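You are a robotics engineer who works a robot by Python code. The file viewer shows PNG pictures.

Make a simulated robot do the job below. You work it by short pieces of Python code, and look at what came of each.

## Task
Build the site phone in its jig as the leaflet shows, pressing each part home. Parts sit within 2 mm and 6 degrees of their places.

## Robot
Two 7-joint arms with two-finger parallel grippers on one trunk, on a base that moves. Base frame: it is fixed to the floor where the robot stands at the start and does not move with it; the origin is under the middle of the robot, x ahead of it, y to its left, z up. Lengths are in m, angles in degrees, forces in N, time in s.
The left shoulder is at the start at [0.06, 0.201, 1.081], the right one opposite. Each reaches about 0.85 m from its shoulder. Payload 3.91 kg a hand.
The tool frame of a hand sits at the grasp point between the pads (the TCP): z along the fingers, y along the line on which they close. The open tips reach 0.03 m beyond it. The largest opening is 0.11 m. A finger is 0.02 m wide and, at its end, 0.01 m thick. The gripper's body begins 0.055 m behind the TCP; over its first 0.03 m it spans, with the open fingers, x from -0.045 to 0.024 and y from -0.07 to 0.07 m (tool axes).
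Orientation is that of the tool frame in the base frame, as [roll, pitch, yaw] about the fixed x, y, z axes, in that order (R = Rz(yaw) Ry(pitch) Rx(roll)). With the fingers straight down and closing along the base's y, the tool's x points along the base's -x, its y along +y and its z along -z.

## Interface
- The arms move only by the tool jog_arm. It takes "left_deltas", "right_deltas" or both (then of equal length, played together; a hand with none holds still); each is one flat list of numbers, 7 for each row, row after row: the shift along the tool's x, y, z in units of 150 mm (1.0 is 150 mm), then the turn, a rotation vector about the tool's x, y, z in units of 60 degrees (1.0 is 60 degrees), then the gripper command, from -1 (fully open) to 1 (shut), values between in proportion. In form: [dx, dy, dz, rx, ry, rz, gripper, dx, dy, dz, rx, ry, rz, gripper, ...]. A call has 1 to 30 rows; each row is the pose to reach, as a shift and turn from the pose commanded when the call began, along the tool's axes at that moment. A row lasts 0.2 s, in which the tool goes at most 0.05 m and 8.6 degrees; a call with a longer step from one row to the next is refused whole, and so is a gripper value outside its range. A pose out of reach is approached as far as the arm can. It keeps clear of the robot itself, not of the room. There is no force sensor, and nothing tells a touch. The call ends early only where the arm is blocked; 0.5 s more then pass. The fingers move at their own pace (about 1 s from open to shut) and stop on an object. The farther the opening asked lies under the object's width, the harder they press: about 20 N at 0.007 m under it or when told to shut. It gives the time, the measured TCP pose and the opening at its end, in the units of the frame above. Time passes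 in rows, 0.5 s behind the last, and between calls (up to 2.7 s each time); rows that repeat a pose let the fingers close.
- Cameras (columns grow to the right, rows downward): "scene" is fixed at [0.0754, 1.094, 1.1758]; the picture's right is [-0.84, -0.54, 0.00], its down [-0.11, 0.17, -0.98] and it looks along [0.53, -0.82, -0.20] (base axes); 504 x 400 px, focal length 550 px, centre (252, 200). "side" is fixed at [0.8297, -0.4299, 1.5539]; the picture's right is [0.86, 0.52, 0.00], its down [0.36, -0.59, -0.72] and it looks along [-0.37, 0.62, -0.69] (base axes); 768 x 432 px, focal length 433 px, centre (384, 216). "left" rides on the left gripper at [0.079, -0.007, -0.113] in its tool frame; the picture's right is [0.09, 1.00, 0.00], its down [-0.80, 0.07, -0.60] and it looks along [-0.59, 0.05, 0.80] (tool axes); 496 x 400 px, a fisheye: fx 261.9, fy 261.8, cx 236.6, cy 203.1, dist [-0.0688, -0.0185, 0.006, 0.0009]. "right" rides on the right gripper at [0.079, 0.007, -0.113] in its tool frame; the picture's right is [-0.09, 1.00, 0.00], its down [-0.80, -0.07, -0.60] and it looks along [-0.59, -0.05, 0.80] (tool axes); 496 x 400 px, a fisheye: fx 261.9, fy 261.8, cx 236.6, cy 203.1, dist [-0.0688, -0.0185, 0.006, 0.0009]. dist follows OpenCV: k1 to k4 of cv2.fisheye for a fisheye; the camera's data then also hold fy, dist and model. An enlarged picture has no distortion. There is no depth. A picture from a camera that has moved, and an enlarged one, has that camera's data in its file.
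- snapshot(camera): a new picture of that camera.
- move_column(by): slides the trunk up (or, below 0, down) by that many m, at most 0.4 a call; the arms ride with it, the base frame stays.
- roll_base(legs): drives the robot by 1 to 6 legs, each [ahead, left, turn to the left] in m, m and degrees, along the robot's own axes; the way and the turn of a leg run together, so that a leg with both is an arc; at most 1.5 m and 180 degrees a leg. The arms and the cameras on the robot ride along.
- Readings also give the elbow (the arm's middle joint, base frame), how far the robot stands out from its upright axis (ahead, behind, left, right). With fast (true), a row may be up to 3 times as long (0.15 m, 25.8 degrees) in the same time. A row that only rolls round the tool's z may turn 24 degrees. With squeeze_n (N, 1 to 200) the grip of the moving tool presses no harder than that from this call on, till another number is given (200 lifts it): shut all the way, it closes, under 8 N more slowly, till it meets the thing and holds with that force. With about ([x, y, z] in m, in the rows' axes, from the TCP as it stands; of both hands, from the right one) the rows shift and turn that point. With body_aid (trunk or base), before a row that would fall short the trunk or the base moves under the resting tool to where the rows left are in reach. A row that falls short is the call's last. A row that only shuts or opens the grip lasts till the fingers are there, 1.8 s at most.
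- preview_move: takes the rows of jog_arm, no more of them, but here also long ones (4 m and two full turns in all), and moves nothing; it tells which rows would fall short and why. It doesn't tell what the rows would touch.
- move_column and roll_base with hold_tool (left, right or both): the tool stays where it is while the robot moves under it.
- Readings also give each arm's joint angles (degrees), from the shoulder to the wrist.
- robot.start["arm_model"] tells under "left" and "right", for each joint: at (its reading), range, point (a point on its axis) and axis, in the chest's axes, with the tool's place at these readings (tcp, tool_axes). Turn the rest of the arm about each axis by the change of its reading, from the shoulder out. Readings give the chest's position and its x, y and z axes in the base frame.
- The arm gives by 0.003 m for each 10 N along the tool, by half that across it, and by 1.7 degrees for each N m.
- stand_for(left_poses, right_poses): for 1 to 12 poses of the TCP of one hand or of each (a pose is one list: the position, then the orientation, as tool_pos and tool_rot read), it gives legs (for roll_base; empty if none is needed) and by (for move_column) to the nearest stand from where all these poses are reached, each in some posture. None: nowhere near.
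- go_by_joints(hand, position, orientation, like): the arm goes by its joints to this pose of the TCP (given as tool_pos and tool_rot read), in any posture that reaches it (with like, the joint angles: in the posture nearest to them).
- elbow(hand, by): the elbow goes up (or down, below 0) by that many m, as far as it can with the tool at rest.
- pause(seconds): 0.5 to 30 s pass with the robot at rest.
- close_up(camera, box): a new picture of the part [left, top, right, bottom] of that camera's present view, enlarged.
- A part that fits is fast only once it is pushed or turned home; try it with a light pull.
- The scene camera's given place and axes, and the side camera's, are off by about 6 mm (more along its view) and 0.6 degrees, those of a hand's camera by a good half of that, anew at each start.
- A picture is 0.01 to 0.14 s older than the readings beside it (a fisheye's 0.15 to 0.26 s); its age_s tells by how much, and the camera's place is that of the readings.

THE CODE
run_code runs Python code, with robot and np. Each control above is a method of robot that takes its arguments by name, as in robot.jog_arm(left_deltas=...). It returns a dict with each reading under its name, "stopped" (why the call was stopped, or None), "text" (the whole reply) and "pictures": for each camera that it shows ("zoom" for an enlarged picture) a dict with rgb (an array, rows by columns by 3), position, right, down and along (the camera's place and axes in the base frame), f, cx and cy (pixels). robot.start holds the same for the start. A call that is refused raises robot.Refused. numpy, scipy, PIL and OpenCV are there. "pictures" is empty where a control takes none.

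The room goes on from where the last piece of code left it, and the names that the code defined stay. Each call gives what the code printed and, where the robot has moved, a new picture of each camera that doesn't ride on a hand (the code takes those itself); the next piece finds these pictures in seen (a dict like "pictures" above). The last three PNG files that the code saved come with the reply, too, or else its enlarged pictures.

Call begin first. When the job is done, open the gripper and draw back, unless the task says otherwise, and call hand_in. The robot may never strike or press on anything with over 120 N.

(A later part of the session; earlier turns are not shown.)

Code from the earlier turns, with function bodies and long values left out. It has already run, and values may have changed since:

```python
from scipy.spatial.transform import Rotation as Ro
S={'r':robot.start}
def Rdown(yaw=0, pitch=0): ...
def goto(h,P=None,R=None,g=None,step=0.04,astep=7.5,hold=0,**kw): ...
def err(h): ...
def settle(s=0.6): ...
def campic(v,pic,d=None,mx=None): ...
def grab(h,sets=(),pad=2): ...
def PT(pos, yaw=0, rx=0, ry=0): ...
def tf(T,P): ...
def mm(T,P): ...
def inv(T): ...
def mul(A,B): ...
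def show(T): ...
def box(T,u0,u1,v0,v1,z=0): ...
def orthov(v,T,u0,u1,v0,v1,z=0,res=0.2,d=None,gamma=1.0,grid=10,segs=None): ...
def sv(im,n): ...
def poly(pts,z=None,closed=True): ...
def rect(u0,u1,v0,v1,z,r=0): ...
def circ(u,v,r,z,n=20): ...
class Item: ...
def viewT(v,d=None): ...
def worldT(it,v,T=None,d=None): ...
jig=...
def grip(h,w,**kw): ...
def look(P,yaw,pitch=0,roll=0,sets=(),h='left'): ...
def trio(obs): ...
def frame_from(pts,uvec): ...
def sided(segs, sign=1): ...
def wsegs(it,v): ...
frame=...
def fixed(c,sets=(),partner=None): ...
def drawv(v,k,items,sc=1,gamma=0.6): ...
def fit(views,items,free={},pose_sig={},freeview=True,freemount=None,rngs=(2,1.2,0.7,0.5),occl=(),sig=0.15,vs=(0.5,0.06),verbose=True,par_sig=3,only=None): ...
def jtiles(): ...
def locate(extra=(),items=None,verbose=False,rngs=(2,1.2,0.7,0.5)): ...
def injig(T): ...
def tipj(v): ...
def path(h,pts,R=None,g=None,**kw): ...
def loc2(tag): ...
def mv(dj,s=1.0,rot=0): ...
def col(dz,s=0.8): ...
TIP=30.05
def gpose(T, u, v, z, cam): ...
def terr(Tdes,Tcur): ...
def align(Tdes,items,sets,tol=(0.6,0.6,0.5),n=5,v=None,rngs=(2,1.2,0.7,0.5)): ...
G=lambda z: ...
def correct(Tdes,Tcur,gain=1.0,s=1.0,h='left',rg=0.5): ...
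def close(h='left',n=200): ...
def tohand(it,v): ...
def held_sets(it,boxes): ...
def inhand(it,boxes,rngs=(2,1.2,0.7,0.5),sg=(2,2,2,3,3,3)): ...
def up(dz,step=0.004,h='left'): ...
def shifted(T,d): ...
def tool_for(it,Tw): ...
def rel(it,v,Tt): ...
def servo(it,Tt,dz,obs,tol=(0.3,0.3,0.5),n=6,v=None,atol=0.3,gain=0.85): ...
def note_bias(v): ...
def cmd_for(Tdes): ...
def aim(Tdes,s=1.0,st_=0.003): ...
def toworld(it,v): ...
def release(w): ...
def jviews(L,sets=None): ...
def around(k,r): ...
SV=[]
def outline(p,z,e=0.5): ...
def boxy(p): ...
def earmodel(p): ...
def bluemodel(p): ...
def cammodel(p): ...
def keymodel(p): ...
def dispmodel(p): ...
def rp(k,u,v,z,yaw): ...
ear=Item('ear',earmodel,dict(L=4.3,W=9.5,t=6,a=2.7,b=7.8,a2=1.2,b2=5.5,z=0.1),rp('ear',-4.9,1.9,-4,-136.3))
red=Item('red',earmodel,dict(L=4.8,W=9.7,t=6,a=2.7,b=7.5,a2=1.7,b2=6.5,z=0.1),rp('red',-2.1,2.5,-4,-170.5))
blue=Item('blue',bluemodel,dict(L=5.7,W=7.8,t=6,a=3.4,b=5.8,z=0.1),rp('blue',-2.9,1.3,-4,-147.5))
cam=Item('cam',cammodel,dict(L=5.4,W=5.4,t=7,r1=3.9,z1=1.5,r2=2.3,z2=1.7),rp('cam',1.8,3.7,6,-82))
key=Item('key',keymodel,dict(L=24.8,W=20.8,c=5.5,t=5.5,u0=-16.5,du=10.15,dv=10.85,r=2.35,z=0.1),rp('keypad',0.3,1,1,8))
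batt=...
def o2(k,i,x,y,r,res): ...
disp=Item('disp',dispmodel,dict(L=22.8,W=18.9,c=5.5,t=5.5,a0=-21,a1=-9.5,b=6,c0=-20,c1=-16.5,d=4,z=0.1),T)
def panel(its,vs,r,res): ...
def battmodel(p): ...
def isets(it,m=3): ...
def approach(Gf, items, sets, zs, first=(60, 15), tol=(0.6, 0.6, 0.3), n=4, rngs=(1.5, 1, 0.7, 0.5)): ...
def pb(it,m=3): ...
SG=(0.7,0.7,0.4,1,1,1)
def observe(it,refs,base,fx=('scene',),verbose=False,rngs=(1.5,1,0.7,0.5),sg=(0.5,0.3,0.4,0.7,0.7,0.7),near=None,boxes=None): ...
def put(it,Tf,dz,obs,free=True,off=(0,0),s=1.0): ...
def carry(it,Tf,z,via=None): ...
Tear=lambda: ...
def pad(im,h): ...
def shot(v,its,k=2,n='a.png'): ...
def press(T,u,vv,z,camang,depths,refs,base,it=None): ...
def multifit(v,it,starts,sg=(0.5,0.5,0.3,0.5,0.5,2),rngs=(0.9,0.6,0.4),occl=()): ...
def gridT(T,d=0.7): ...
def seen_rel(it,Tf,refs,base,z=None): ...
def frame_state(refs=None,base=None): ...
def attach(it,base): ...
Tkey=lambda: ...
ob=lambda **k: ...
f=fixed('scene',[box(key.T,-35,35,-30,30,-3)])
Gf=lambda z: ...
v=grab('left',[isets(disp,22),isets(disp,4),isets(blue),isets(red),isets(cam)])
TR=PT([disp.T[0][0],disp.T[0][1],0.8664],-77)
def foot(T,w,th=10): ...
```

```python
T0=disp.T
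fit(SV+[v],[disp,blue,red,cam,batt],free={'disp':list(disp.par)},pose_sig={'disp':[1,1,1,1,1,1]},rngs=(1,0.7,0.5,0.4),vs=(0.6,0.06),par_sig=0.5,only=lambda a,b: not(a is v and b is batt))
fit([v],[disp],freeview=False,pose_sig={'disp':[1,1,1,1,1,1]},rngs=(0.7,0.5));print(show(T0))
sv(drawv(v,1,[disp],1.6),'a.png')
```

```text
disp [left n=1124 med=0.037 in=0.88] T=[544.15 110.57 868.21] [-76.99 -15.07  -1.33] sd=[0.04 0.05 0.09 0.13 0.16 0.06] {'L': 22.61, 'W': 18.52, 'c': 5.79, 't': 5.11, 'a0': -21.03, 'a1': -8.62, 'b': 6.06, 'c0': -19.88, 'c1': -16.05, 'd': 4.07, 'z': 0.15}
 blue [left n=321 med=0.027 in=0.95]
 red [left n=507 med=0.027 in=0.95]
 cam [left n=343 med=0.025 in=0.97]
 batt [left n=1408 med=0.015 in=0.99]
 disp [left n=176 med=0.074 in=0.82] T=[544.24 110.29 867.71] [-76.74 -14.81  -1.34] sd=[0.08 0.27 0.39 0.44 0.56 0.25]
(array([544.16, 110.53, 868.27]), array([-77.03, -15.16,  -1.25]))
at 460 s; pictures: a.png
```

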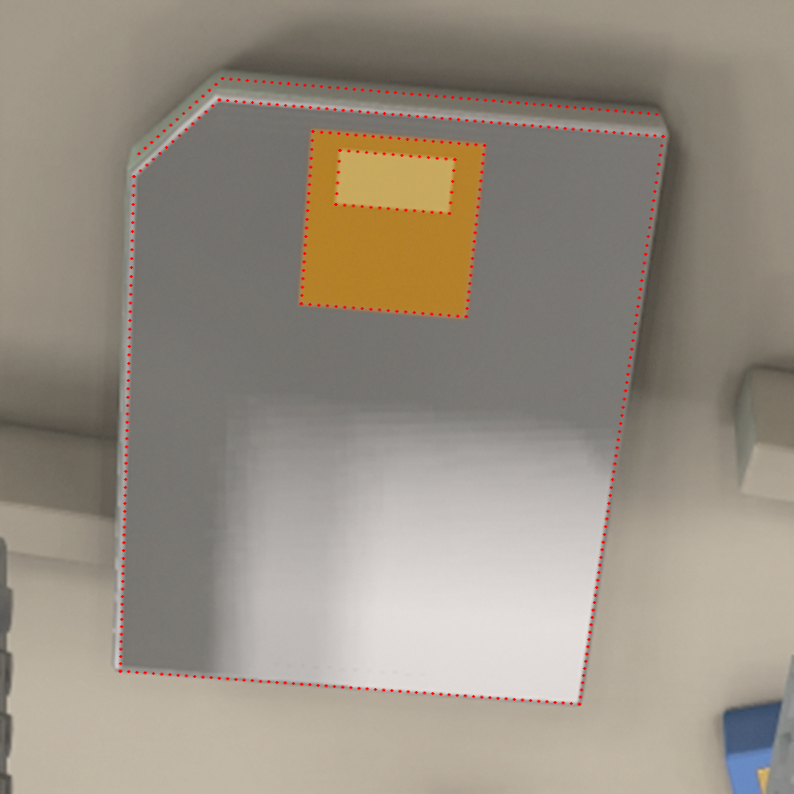

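```python
disp.T=T0
Gf=lambda z:gpose(disp.T,-11.8,0,z,180)
refs=[disp,red,cam,blue]
v=approach(Gf,refs,[isets(i) for i in refs],[6,1.5,-2.1],first=(14,),tol=(0.8,0.5,0.35))
DISPW=disp.T
tohand(disp,v);print(show(disp.T));close()
disp.T=(disp.T[0]*[1,0,1]+[0,-0.0002,0],disp.T[1])
v=inhand(disp,pb(disp),rngs=(1,0.7,0.5,0.3),sg=SG)
up(8,0.002);v=inhand(disp,pb(disp),rngs=(1,0.7,0.5,0.3),sg=SG)
f=fixed('scene',[box(worldT(disp,v),-30,30,-30,30,-3)],partner=v)
sv(np.hstack([drawv(v,0,[disp]),pad(drawv(f,0,[disp]),496)]),'a.png')
```

```text
disp [left n=119 med=0.101 in=0.76]
 red [left n=54 med=0.056 in=0.74]
 cam
 blue [left n=4 med=0.231 in=0.25]
  to go [  0.09   1.62 -14.79] [ 0.19 -0.04 -0.26] d [0.8 0.4 0.3] bias [ 1.6  0.1 -1.3]
  to go [-0.58 -0.36 -8.22] [-0.06  0.17  0.35] d [0.8 0.6 0.5] bias [ 1.4 -0.5 -1. ]
  to go [-1.73  0.36 -3.64] [-0.1   0.2   0.37] d [ 0.8 -0.4  0.5] bias [ 2.2 -1.7 -0.7]
  to go [1.2  0.57 1.14] [-0.14  0.16 -0.14] d [0.4 0.3 0. ] bias [ 2.1  0.2 -2.4]
  to go [-1.01  0.1   0.47] [-0.2   0.11 -0.12] d [ 0.6 -0.4  0.6] bias [ 2.1 -1.5 -1.6]
  to go [-0.88 -0.79 -0.45] [-0.18  0.15 -0.12] d [ 0.3 -0.4  0.8] bias [ 1.3 -1.6 -0.7]
  to go [-1.   -0.3  -1.28] [ 0.16 -0.48 -0.16] d [-0.6 -0.9  0.6] bias [ 1.7 -1.5  0.2]
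  to go [-0.52 -0.21 -0.3 ] [ 0.17 -0.51 -0.19] d [ 0.7 -0.1  0.4] bias [ 1.7 -1.6 -0.6]
(array([-11.29,   0.17,  28.35]), array([-179.81,   -0.51, -179.83]))
width 0.0369
 disp [left n=162 med=0.044 in=0.90] T=[-10.6   -0.04  28.39] [179.65  -0.25 179.92] sd=[0.16 0.05 0.27 0.44 0.28 0.16]
   tip in part [-10.59   0.11  -1.71] w 0.0369
 disp [left n=151 med=0.042 in=0.91] T=[-10.59  -0.05  28.38] [ 179.65   -0.15 -179.97] sd=[0.16 0.05 0.27 0.44 0.28 0.16]
   tip in part [-10.59   0.12  -1.7 ] w 0.0369
at 479 s; pictures: scene, side, a.png
```

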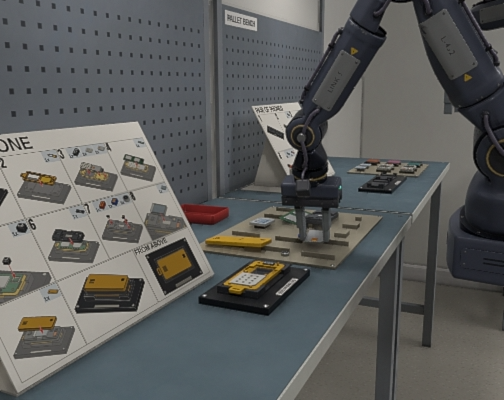

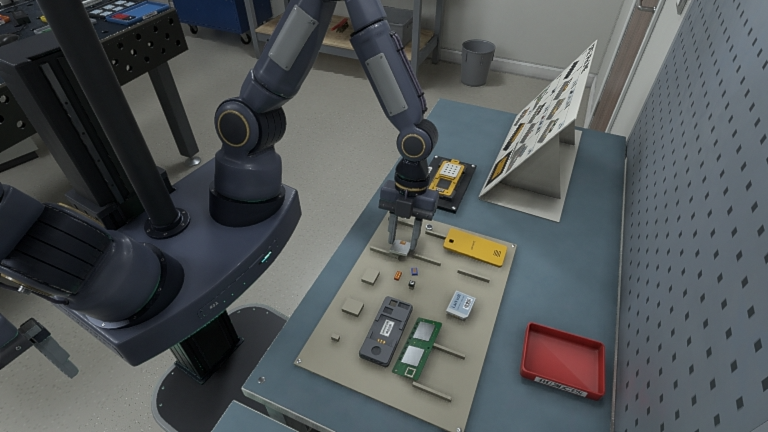

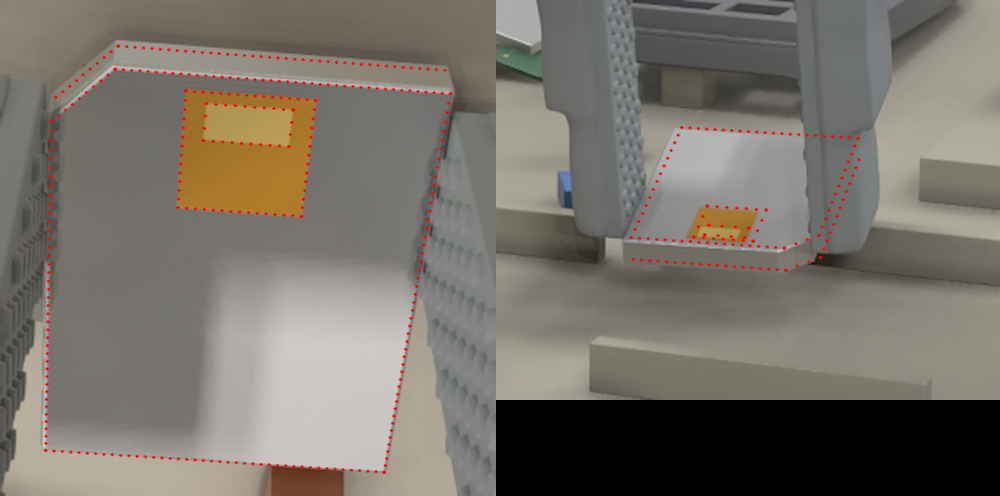

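```python
up(25,0.006)
Tdisp=lambda:shifted(frame.T,[(frame.par['d0']+frame.par['d1'])/2,0,2.15])
def follow():
    for it in (ear,key,disp):
        if getattr(it,'base',None) is not None and it.hand is None: it.T=mul(it.base.T,it.rel)
carry(disp,Tdisp,15)
ob=lambda **k:observe(disp,[jig,frame],frame,**{'fx':('side','scene'),**k})
v=ob(verbose=True);print(rel(disp,v,Tdisp()));v=ob(verbose=True);print(rel(disp,v,Tdisp()));note_bias(v)
shot(v,[disp,frame])
```

```text
jig [left n=620 med=0.054 in=0.90]
 frame [left n=288 med=0.067 in=0.82] T=[525.53 373.46 875.04] [-81.89  -0.04   0.01] sd=[0.05 0.05 0.01 0.   0.   0.06]
 disp [left n=158 med=0.059 in=0.76] [side n=176 med=0.066 in=0.77] [scene n=136 med=0.059 in=0.81] T=[-10.46  -0.11  28.18] [ 179.63   -0.2  -179.79] sd=[0.06 0.04 0.07 0.18 0.1  0.12]
(array([ 1.7775,  1.124 , 13.8768]), array([-0.0689, -0.0129, -0.0033]))
 jig [left n=621 med=0.054 in=0.90]
 frame [left n=289 med=0.068 in=0.82] T=[525.53 373.46 875.04] [-81.89  -0.04   0.01] sd=[0.05 0.05 0.01 0.   0.   0.06]
 disp [left n=158 med=0.061 in=0.76] [side n=176 med=0.064 in=0.77] [scene n=135 med=0.058 in=0.82] T=[-10.46  -0.11  28.18] [ 179.64   -0.21 -179.78] sd=[0.06 0.04 0.07 0.18 0.1  0.12]
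(array([ 1.7738,  1.1234, 13.8806]), array([-0.0627, -0.008 , -0.0046]))
at 488 s; pictures: scene, side, a.png
```

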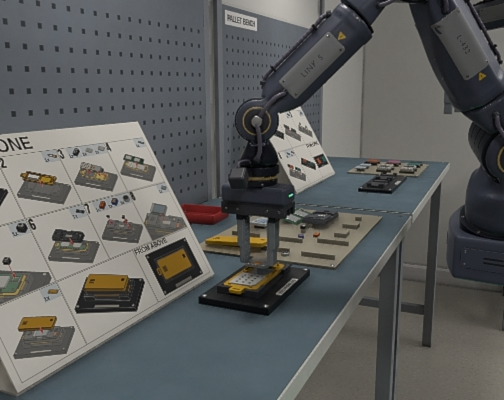

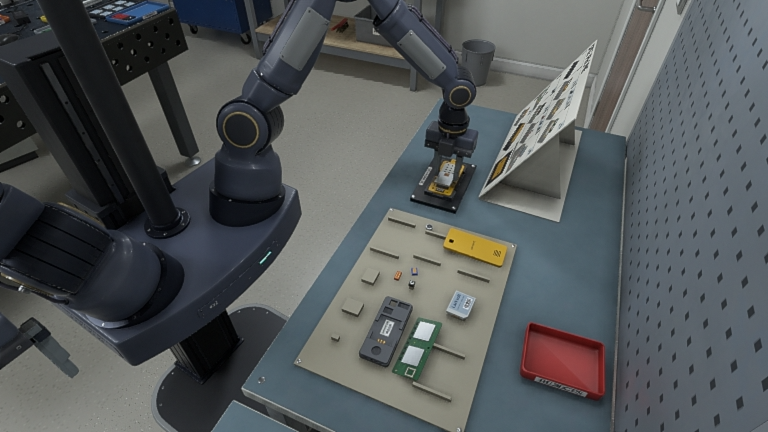

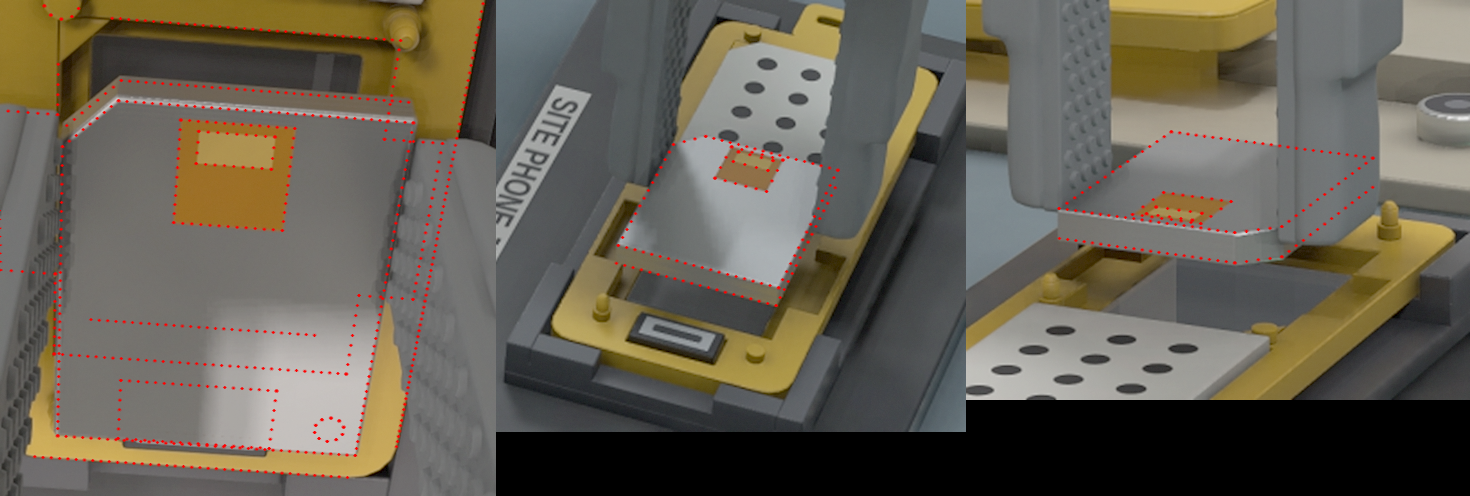

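```python
for dz in (12,8.5,6.5,5): v=put(disp,Tdisp,dz,ob,off=(0.15,0))
v=put(disp,Tdisp,2.2,ob,free=False,off=(0.15,0))
shot(v,[disp,frame])
```

```text
aim 12.0 part [ 0.12  0.07 11.82] [-0.14 -0.04 -0.03] | hand [-10.44  -0.1   28.15] [ 179.63   -0.19 -179.85] bias [ 1.45 -1.55 -1.54]
  aim 8.5 part [0.38 0.17 8.34] [-0.15 -0.11 -0.06] | hand [-10.45  -0.1   28.2 ] [ 179.63   -0.14 -179.82] bias [ 1.66 -1.78 -1.56]
  aim 6.5 part [ 0.03 -0.14  6.24] [ 0.28  0.07 -0.11] | hand [-10.44  -0.11  28.12] [ 179.68   -0.08 -179.81] bias [ 1.33 -1.55 -1.79]
  aim 5.0 part [ 0.3  -0.08  5.44] [ 0.29  0.04 -0.13] | hand [-10.41  -0.15  28.15] [ 179.75   -0.04 -179.81] bias [ 1.44 -1.8  -1.07]
  aim 2.2 part [0.64 0.14 1.89] [ 0.33  0.18 -0.04] | hand [-10.43  -0.07  28.13] [ 179.59   -0.16 -179.75] bias [ 1.67 -2.14 -1.78]
at 496 s; pictures: scene, side, a.png
```

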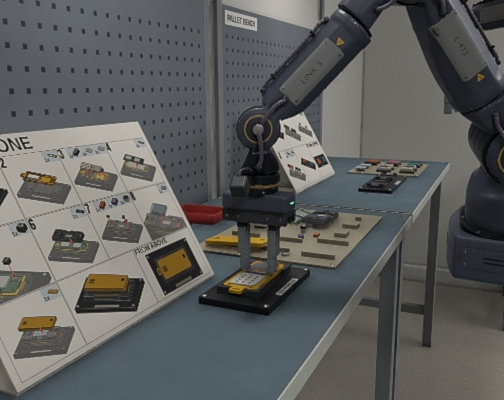

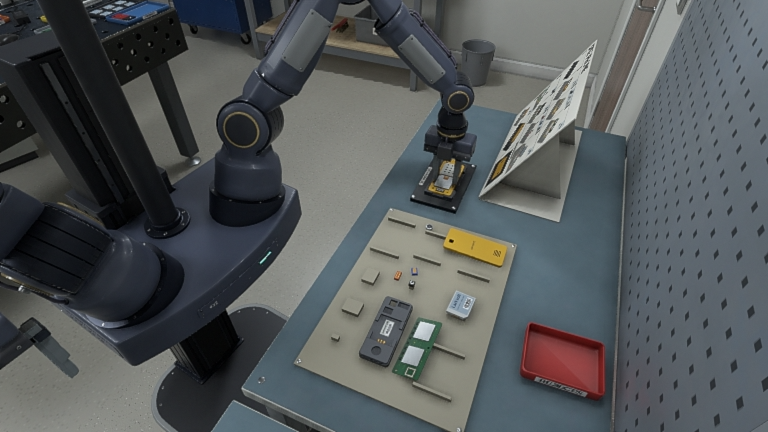

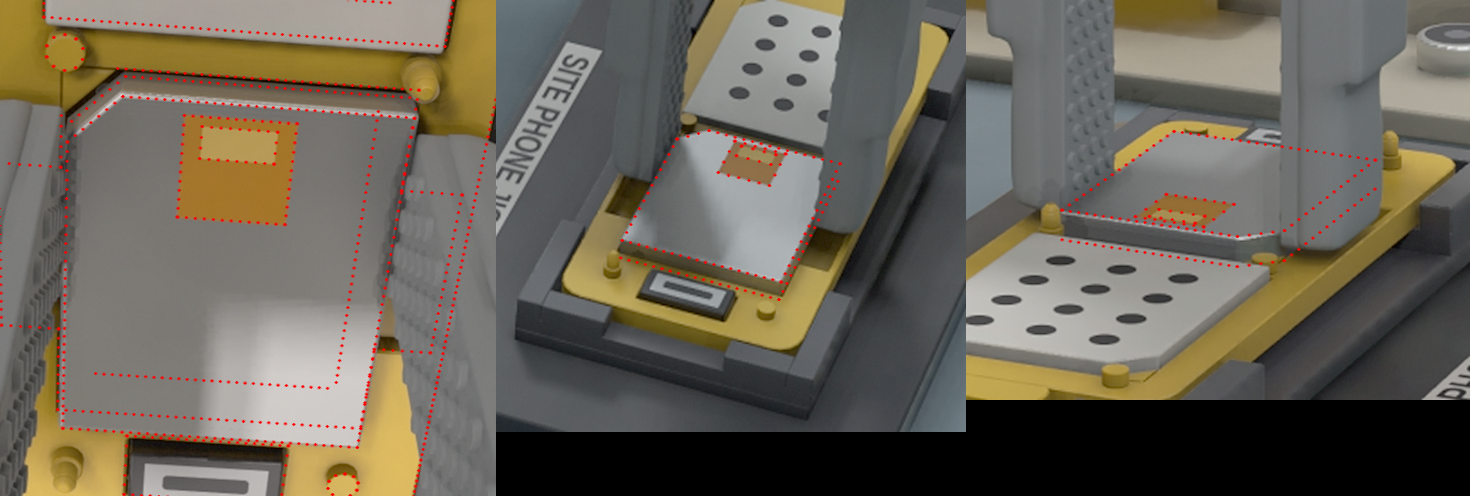

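```python
v=put(disp,Tdisp,0.6,ob,free=False,off=(0.15,0))
toworld(disp,v);release(0.044);up(9,0.003)
disp.model=lambda p:[s for s in dispmodel(p) if len(s)==2]
v=seen_rel(disp,Tdisp,[jig,frame],frame,z=0.1)
grip('left',0)
v=press(Tdisp(),0,0,0.1,180,[-3,2,4.5,-7],[jig,frame],frame)
grip('left',0.06);settle()
v=seen_rel(disp,Tdisp,[jig,frame],frame,z=0.1);print(show(injig(frame.T)));attach(disp,frame);follow()
up(70,0.02);grip('left',0.11)
f=fixed('scene',[box(frame.T,-60,65,-28,28,0)]);f2=fixed('side',[box(frame.T,-70,65,-28,28,0)])
sv(np.hstack([drawv(v,2,[disp]),pad(f.tiles[0]['rgb'],496)]),'a.png')
```

```text
aim 0.6 part [ 0.67 -0.12  0.29] [-0.06 -0.    0.12] | hand [-10.45  -0.04  28.19] [ 179.47   -0.23 -179.73] bias [ 0.47 -2.31 -1.71]
  disp at [0.75 0.1  0.02] [0.03 0.47 0.34] score 100/151
  press aim 3.1 tip [ 0.28 -0.56  3.45] force ~1 N
  press aim -1.9 tip [ 0.7  -0.29  0.04] force ~6 N
  press aim -4.4 tip [ 0.7  -0.31  0.02] force ~15 N
  press aim 7.1 tip [ 0.35 -0.26  7.31] force ~1 N
  disp at [ 0.61 -0.   -0.01] [0.08 0.57 0.52] score 94/150
(array([ 0.21, -0.46,  4.9 ]), array([-0.05, -0.02,  0.05]))
at 516 s; pictures: scene, side, a.png
```

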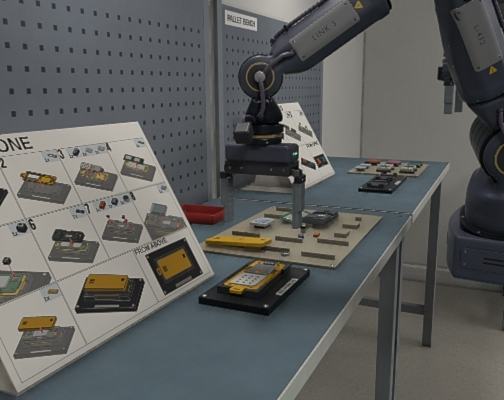

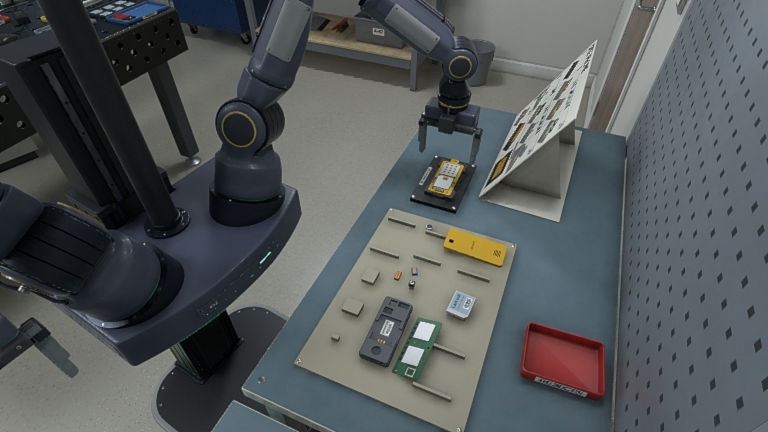

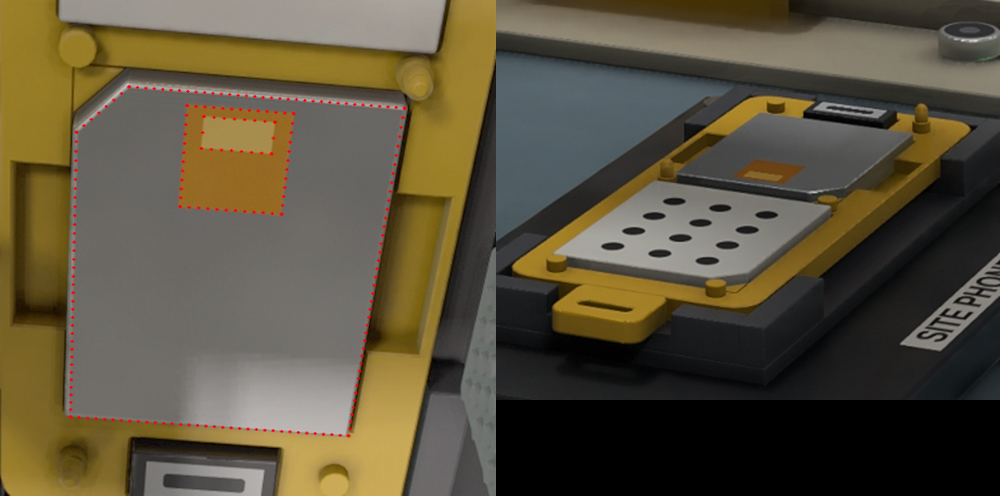

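```python
BD=PT([0.678,-0.062,0.864],-82);MF=PT([0.6146,-0.068,0.876],98)
sets=[np.vstack([box(BD,a,b,-34,34,z) for z in(-6,10)]) for a,b in((-70,5),(-5,70))]+[np.vstack([box(MF,a,b,-35,35,z) for z in(-10,4)]) for a,b in((-72,5),(-5,72))]
goto('left',[0.58,0.1,1.0],Rdown(-82))
UV=[]
for a in [([0.65,-0.12,0.97],-82,0),([0.63,-0.08,0.96],-82,12),([0.68,-0.06,0.97],8,-5),([0.66,-0.05,0.96],8,15),([0.64,-0.02,0.97],98,0)]:
    UV.append(look(*a,sets=sets));print(S['r']['left_joint angles'],err('left')[0].round(1))
sv(np.vstack([np.hstack([orthov(v,T,-75,75,-35,35,res=0.25,gamma=0.7) for T in (BD,MF)]) for v in [UV[i] for i in (0,2,3,4)]]),'a.png')
```

```text
[-27.7, 50.5, -2.1, 79.1, -18.7, 61.0, -44.7] [ 0.7 -2.3 -3. ]
[-16.6, 41.5, 2.6, 93.5, -14.0, 46.8, -53.8] [ 1.6 -0.9 -0.1]
[-31.1, 53.2, -23.1, 72.7, 1.2, 66.7, 23.7] [ 1.2 -1.2 -3.2]
[-42.8, 45.6, -31.1, 95.8, -7.0, 36.6, 32.2] [ 1.1 -2.2 -0.8]
[-47.6, 51.5, -49.7, 89.9, 20.3, 57.0, 96.0] [ 1.7 -1.7 -2.3]
at 532 s; pictures: scene, side, a.png
```

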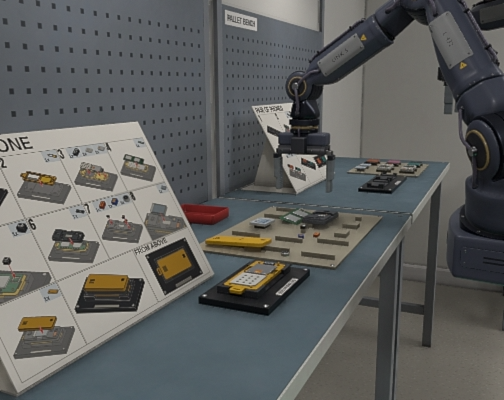

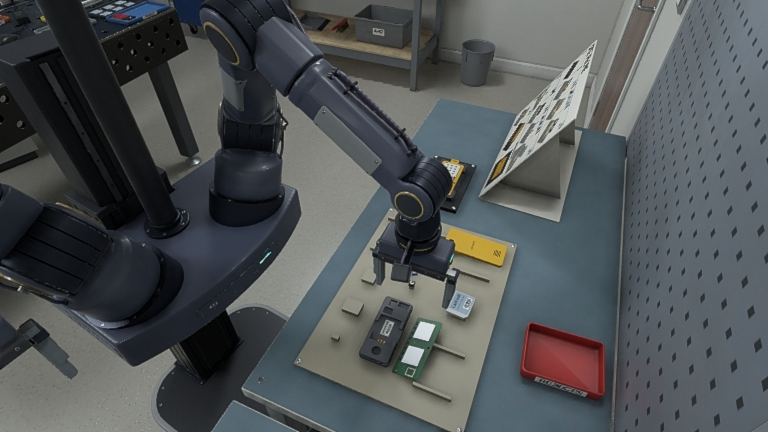

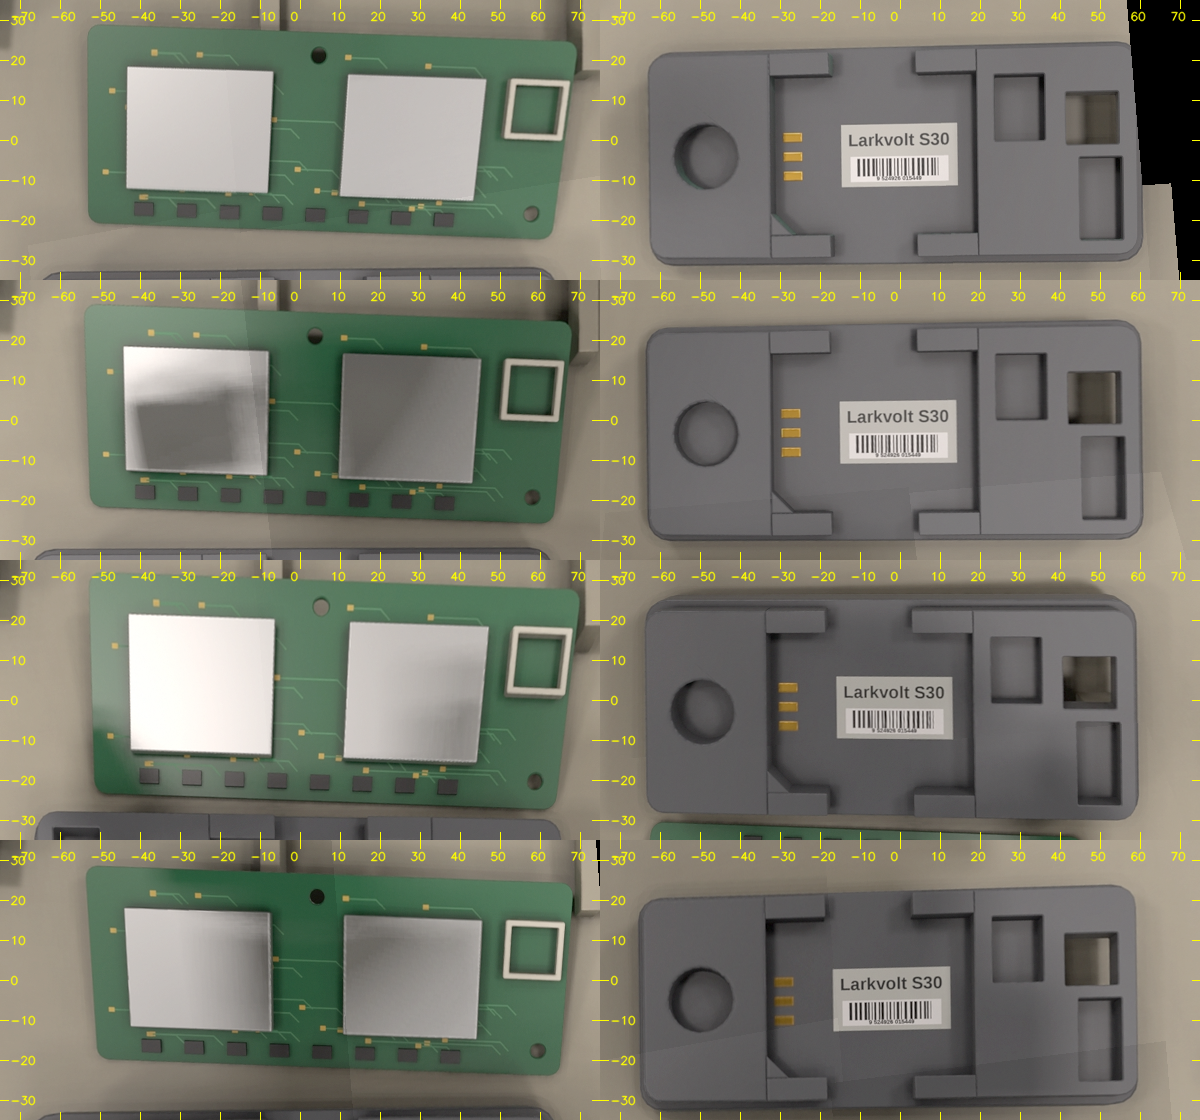

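```python
U4=[UV[i] for i in (0,2,3,4)]
def o3(T,x,y): return U4[y//280],mm(T,[-75+(x%600)*.25,35-(y%280)*.25,0])
Q=[trio([o3(BD,*p) for p in ps]) for ps in [[(112,91),(110,372),(115,646),(113,931)],[(105,172),(106,454),(110,736),(111,1009)],[(428,66),(424,347),(431,617),(426,907)],[(362,203),(363,485),(366,770),(368,1041)]]]
T=frame_from(Q,BD[1][:,0]+[-0.035,0,0]);print(show(T));BD2=T
Q2=[trio([o3(MF,*p) for p in ps]) for ps in [[(841,125),(839,401),(836,677),(833,969)],[(957,186-1),(956,462),(952,739),(950,1028)],[(994,75),(996,354),(990,637),(992,917)],[(1122,239),(1124,519),(1120,803),(1122,1080)],[(706,156),(706,433),(702,711),(701,999)]]]
MF2=PT([MF[0][0],MF[0][1],np.mean([q[2] for q in Q2[2:]])],98.8)
sv(np.vstack([orthov(UV[3],BD2,-50,85,-35,30,res=0.115,gamma=0.8,grid=5),orthov(UV[2],MF2,-70,65,-35,30,res=0.115,gamma=0.6,grid=5)]),'a.png')
print(tf(inv(BD2),campic(UV[3],UV[3].full)['position'])*1000,tf(inv(MF2),campic(UV[2],UV[2].full)['position'])*1000)
```

```text
[ 0.6832 -0.0144  0.866 ] [0.36, 0.75, 0.68, 0.4]
[ 0.664  -0.0146  0.8606] [0.39, 0.64, 0.63, 0.42]
[ 0.6994 -0.0905  0.8682] [0.28, 0.82, 0.67, 0.37]
[ 0.6653 -0.0804  0.8596] [0.21, 0.56, 0.55, 0.23]
(array([677.96, -50.  , 863.59]), array([-84.05,  -0.2 ,  14.95]))
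[ 0.6125 -0.0844  0.8702] [0.29, 0.78, 0.68, 0.44]
[ 0.6237 -0.0527  0.8716] [0.3, 0.75, 0.65, 0.41]
[ 0.5955 -0.0472  0.8762] [0.31, 0.85, 0.79, 0.42]
[ 0.6316 -0.01    0.8775] [0.24, 0.56, 0.53, 0.3]
[ 0.6252 -0.1168  0.8725] [0.17, 0.81, 0.7, 0.42]
[ 12.5337 -68.8262 209.7779] [-10.7193   0.6305 212.5455]
at 532 s; pictures: a.png
```

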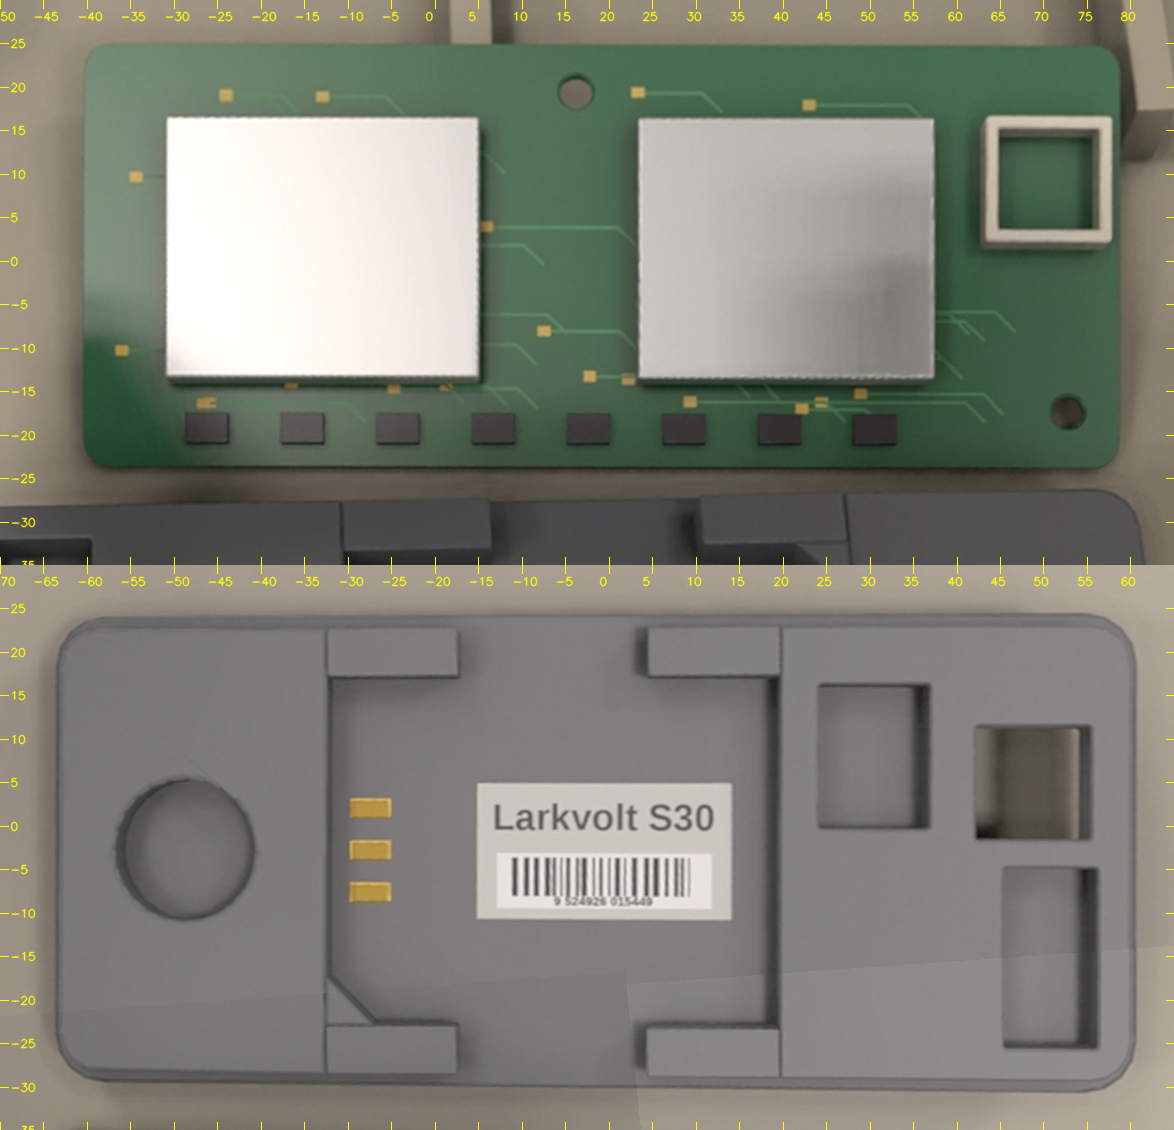

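```python
def boardmodel(p):
    s=rect(-p.L,p.L,-p.W,p.W,0,3)+sided(rect(-p.L,p.L,-p.W,p.W,-p.t,3))
    s+=rect(p.s0,p.s1,-p.sv,p.sv,p.sz,0.5)+rect(p.s2,p.s3,-p.sv,p.sv,p.sz,0.5)
    s+=circ(p.h1u,p.h1v,p.hr,0,10)+circ(p.h2u,p.h2v,p.hr,0,10)
    s+=rect(p.cu-p.co,p.cu+p.co,p.cv-p.co,p.cv+p.co,p.cz,0.3)+rect(p.cu-p.ci,p.cu+p.ci,p.cv-p.ci,p.cv+p.ci,p.cz,0.2)
    for i in range(8): s+=rect(p.k0+p.kd*i-p.ka,p.k0+p.kd*i+p.ka,p.kv-p.kb,p.kv+p.kb,p.kz,0.2)
    return s
board=Item('board',boardmodel,dict(L=59.6,W=24.2,t=1.6,s0=-49.6,s1=-14.1,s2=4.3,s3=37.8,sv=14.7,sz=2.3,h1u=-2.9,h1v=18.7,h2u=53.6,h2v=-18,hr=2.1,cu=50.6,cv=7.5,co=7.2,ci=5.7,cz=3,k0=-45.2,kd=10.9,ka=2.5,kb=1.7,kv=-20,kz=1.2),shifted(BD2,[19.1,0.3,-0.8]),occ=([-60,-24.5,-2],[60,24.5,0]))
def midmodel(p):
    s=[]
    for k in(-1,1):
        s+=poly([(-p.L+5,k*p.W),(p.g0,k*p.W),(p.g0,k*p.bv),(p.b0+(6.5 if k<0 else 0),k*p.bv)],0,False)+poly([(p.L-5,k*p.W),(p.g1,k*p.W),(p.g1,k*p.bv),(p.b1,k*p.bv)],0,False)
        s+=poly([(k*p.L,-p.W+5),(k*p.L,p.W-5)],0,False)
    s+=poly([(p.b0,-p.bv+6.5),(p.b0,p.bv)],0,False)+poly([(p.b1,-p.bv),(p.b1,p.bv)],0,False)
    s+=sided(rect(-p.L2,p.L2,-p.W2,p.W2,p.z2,6))+sided(rect(-p.L2,p.L2,-p.W2,p.W2,-p.t,6))+poly([(p.g0+1,-p.W2),(p.g1-1,-p.W2)],p.z2,False)+poly([(p.g0+1,p.W2),(p.g1-1,p.W2)],p.z2,False)
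    s+=circ(p.su,0,p.sr,0,20)+rect(p.m0,p.m1,p.m2,p.m3,0,0.2)+rect(p.c0,p.c1,p.c2,p.c3,0,0.2)+rect(p.r0,p.r1,p.r2,p.r3,0,0.2)+rect(p.l0,p.l1,-p.lv,p.lv,p.lz)
    for k in(-1,0,1): s+=rect(p.k0,p.k1,k*p.kd-p.kb,k*p.kd+p.kb,p.kz)
    return s
MF3=(mm(MF2,[-1.3,-2.8,-2.3]),MF2[1]@Ro.from_euler('y',-3,degrees=True).as_matrix())
mid=Item('mid',midmodel,dict(L=61.8,W=25.8,g0=-16.2,g1=5.8,bv=20.3,b0=-31.3,b1=21.2,L2=63.3,W2=27.6,z2=-4,t=11.5,su=-48.2,sr=8.2,m0=25.4,m1=38.5,m2=2.6,m3=19.3,c0=43.5,c1=57.2,c2=1.3,c3=14.4,r0=46.9,r1=58,r2=-22.7,r3=-1.9,l0=-13.9,l1=16.1,lv=8.1,lz=-3.9,k0=-28.8,k1=-23.9,kd=4.9,kb=1.15,kz=-3.6),MF3,occ=([-63,-27.5,-12],[63,27.5,0]))
ps={'board':[2,2,2,2,2,2],'mid':[2,2,2,2,2,2]}
fit(UV,[board,mid],pose_sig=ps,rngs=(2,1.5,1,0.8))
fit(UV,[board,mid],free={'board':list(board.par),'mid':list(mid.par)},pose_sig=ps,rngs=(1.2,1,0.8,0.6,0.5,0.4),par_sig=1)
print([ (v.d[:3]*1000).round(1) for v in UV])
sv(np.vstack([orthov(UV[i],it.T,-70,70,-33,33,res=0.12,gamma=0.6,grid=5,segs=[(wsegs(it,UV[i]),(255,0,0))]) for i,it in((3,board),(3,mid))]),'a.png')
```

```text
board [left n=2673 med=0.109 in=0.71] T=[680.21 -68.33 864.06] [-83.96  -0.04  14.6 ] sd=[0.23 0.23 0.23 0.07 0.15 0.04]
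 mid [left n=2690 med=0.124 in=0.63] T=[618.01 -69.75 874.79] [98.7  -2.74 -0.24] sd=[0.23 0.23 0.23 0.1  0.16 0.04]
 board [left n=2773 med=0.033 in=0.95] T=[680.27 -68.31 863.47] [-84.13  -0.14  14.58] sd=[0.29 0.23 0.62 0.08 0.14 0.04] {'L': 59.77, 'W': 24.47, 't': -0.92, 's0': -49.58, 's1': -13.99, 's2': 4.09, 's3': 37.77, 'sv': 14.8, 'sz': 2.81, 'h1u': -3.01, 'h1v': 19.12, 'h2u': 53.79, 'h2v': -17.89, 'hr': 2.01, 'cu': 50.8, 'cv': 7.97, 'co': 7.18, 'ci': 5.76, 'cz': 2.74, 'k0': -45.21, 'kd': 10.94, 'ka': 2.64, 'kb': 1.89, 'kv': -20.13, 'kz': 0.52}
 mid [left n=2701 med=0.047 in=0.95] T=[618.09 -70.24 875.18] [98.68 -3.03 -0.29] sd=[0.23 0.23 0.58 0.08 0.13 0.03] {'L': 62.04, 'W': 25.72, 'g0': -15.46, 'g1': 6.6, 'bv': 20.3, 'b0': -30.63, 'b1': 21.79, 'L2': 63.14, 'W2': 27.85, 'z2': -4.5, 't': 12.84, 'su': -47.14, 'sr': 8.26, 'm0': 26.05, 'm1': 38.73, 'm2': 2.61, 'm3': 19.32, 'c0': 43.73, 'c1': 57.0, 'c2': 1.44, 'c3': 14.64, 'r0': 46.91, 'r1': 57.67, 'r2': -22.29, 'r3': -1.52, 'l0': -13.41, 'l1': 16.54, 'lv': 8.01, 'lz': -4.38, 'k0': -28.53, 'k1': -23.56, 'kd': 4.97, 'kb': 1.11, 'kz': -4.39}
[array([-0. , -0.2, -0.1]), array([ 0.6, -0.3, -0.8]), array([ 0.3, -0.5,  0.3]), array([-0.5,  0.7,  0. ]), array([-0.4,  0.3,  0.6])]
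at 532 s; pictures: a.png
```

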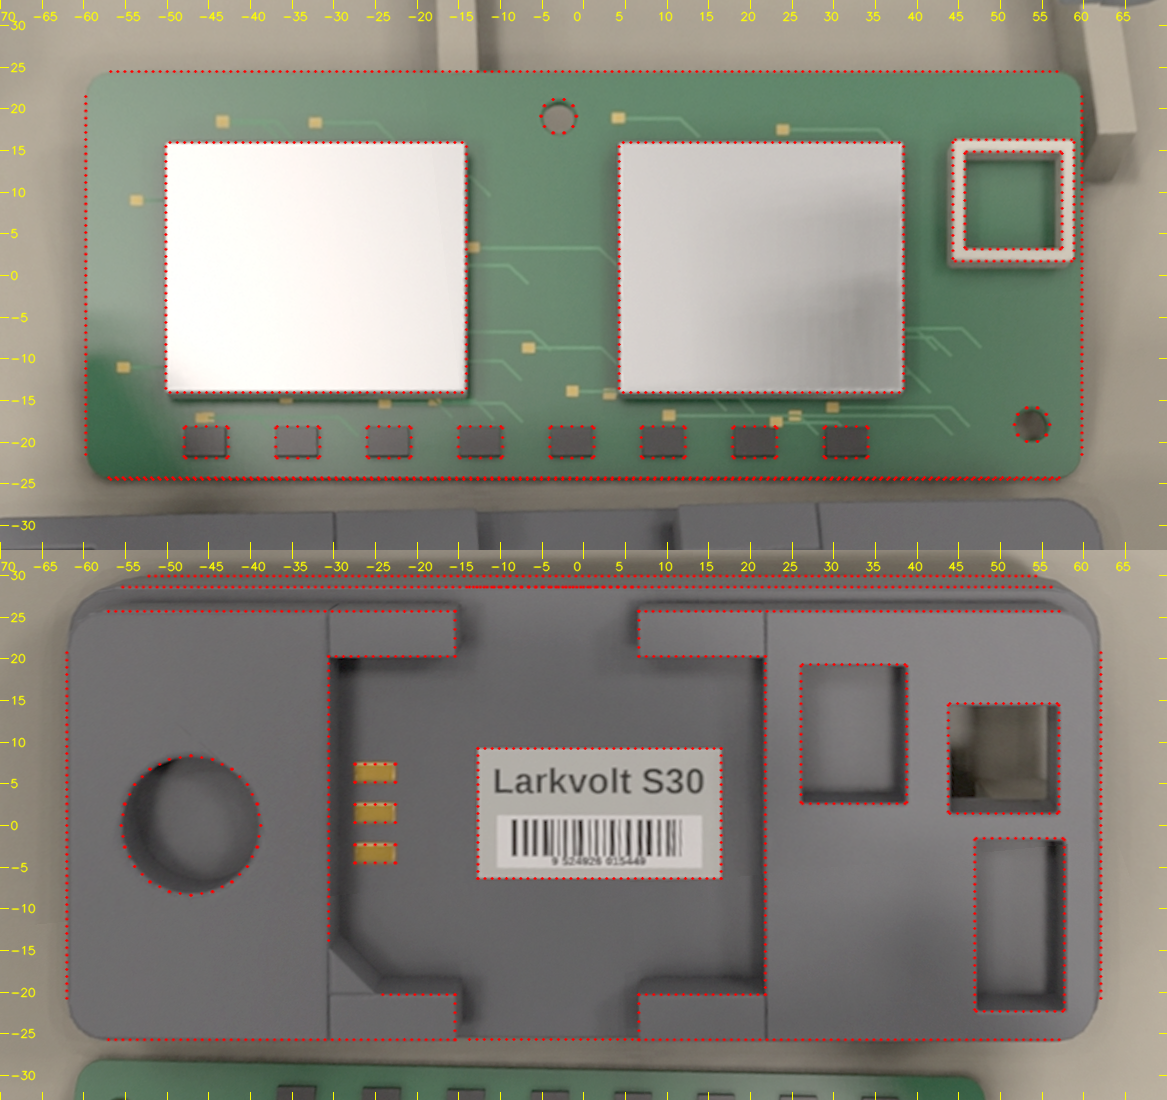

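```python
board.model=lambda p:[s for s in boardmodel(p) if len(s)==2];board.par['t']=1.2
BB=[(-63,0,-27,27),(0,63,-27,27)]
grip('left',0.043)
Gf=lambda z:gpose(board.T,-31.8,0,z,-90)
goto('left',[0.66,-0.035,0.98],Rdown(6))
sets=[box(board.T,*b) for b in BB]+[box(mid.T,0,66,-30,30)]
v=approach(Gf,[board,mid],sets,[8,4,1.0],first=(60,16),tol=(0.9,0.6,0.4))
sv(np.hstack([drawv(v,0,[board]),drawv(v,1,[board])]),'a.png')
```

```text
board [left n=376 med=0.031 in=0.93]
 mid [left n=420 med=0.068 in=0.92]
  to go [ -0.79  -2.05 -12.87] [-0.15  0.15  0.04] d [-0.3  0.3  0.6] bias [ 1.5 -1.9 -1.9]
  to go [ 0.47  0.33 -6.91] [ 0.26 -0.05 -0.05] d [-0.5 -0.7  0.3] bias [ 1.  -1.6 -2.1]
  to go [-0.56  0.03 -3.48] [ 0.32 -0.06 -0.07] d [-0.5 -0.2 -0.2] bias [ 1.7 -1.7 -1.4]
  to go [0.82 0.67 0.03] [ 0.25 -0.04 -0.04] d [-0.  -0.5 -0. ] bias [ 0.6 -1.2 -2. ]
  to go [ 0.43 -0.52 -0.54] [ 0.28 -0.03 -0.03] d [ 0.6 -0.2  0.3] bias [ 0.7 -2.2 -1.4]
  to go [ 0.55 -0.7  -1.39] [-0.25  0.29  0.07] d [-0.1  0.   0.6] bias [ 0.3 -2.5 -0.5]
  to go [ 1.62  0.02 -0.66] [-0.3   0.29  0.03] d [-0.4 -0.3  1.3] bias [-0.8 -2.  -1.3]
  to go [ 0.79  0.63 -0.46] [-0.26  0.27  0.06] d [-0.2 -0.8  0.9] bias [-0.4 -1.3 -1.2]
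at 553 s; pictures: scene, side, a.png
```

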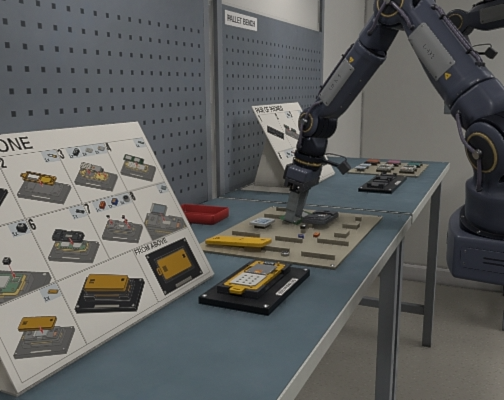

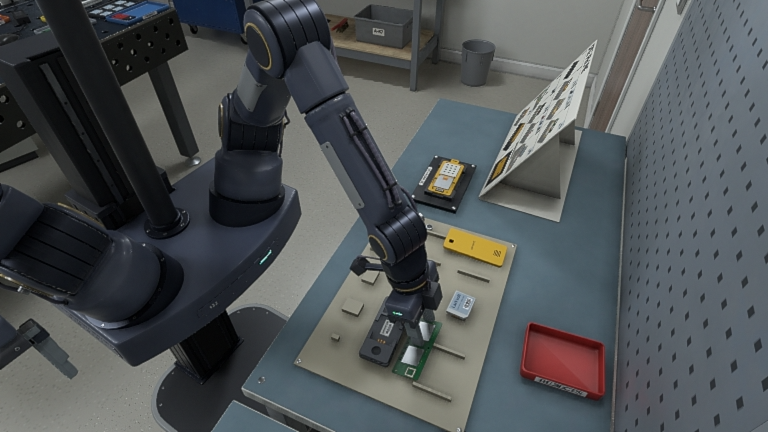

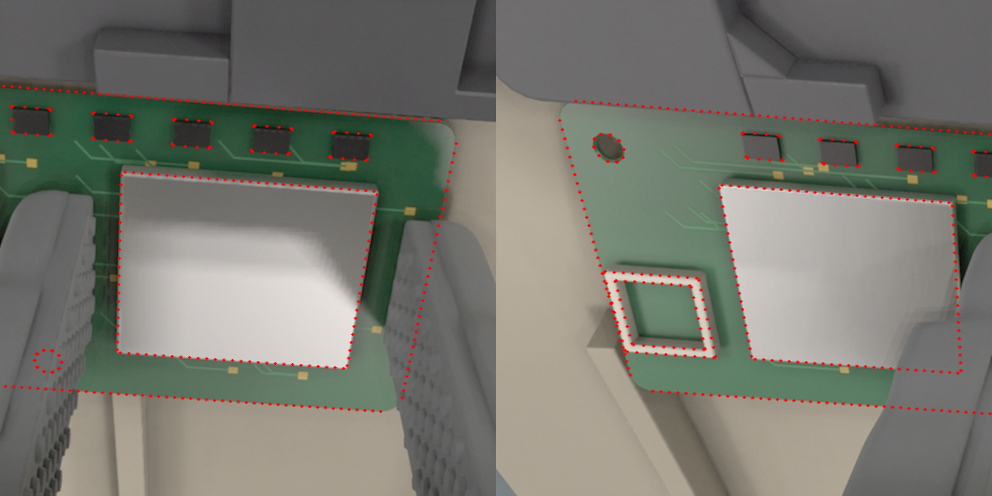

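```python
for k in range(3):
    aim(Gf(0.3));v=grab('left',sets);fit([v],[board,mid],rngs=(1.5,1,0.7,0.5),verbose=False,vs=(0.6,0.06));note_bias(v)
    e,a=terr(Gf(0),viewT(v));print(e.round(2),a.round(2))
    if e[2]>-0.8: break
BDW=board.T
tohand(board,v);print(show(board.T));close()
v=inhand(board,BB,sg=(1,1,1,1.5,1.5,1.5))
if v.w>0.03:
    up(6,0.002);v=inhand(board,BB,sg=(1,1,1,1.5,1.5,1.5))
sv(np.hstack([drawv(v,0,[board]),drawv(v,1,[board])]),'a.png')
```

```text
[ 0.44  0.21 -0.26] [-0.18 -0.16  0.03]
(array([ -0.46, -32.01,  30.21]), array([-90.03,   0.18, 179.84]))
width 0.0349
 board [left n=439 med=0.039 in=0.86] T=[  0.03 -31.99  30.31] [-90.05   0.25 179.87] sd=[0.07 0.04 0.12 0.13 0.15 0.07]
   tip in part [-31.99   0.06   0.41] w 0.0349
 board [left n=439 med=0.043 in=0.92] T=[ -0.   -31.94  30.26] [-90.04   0.29 179.84] sd=[0.07 0.04 0.12 0.12 0.14 0.07]
   tip in part [-31.94   0.02   0.37] w 0.0349
at 558 s; pictures: scene, side, a.png
```

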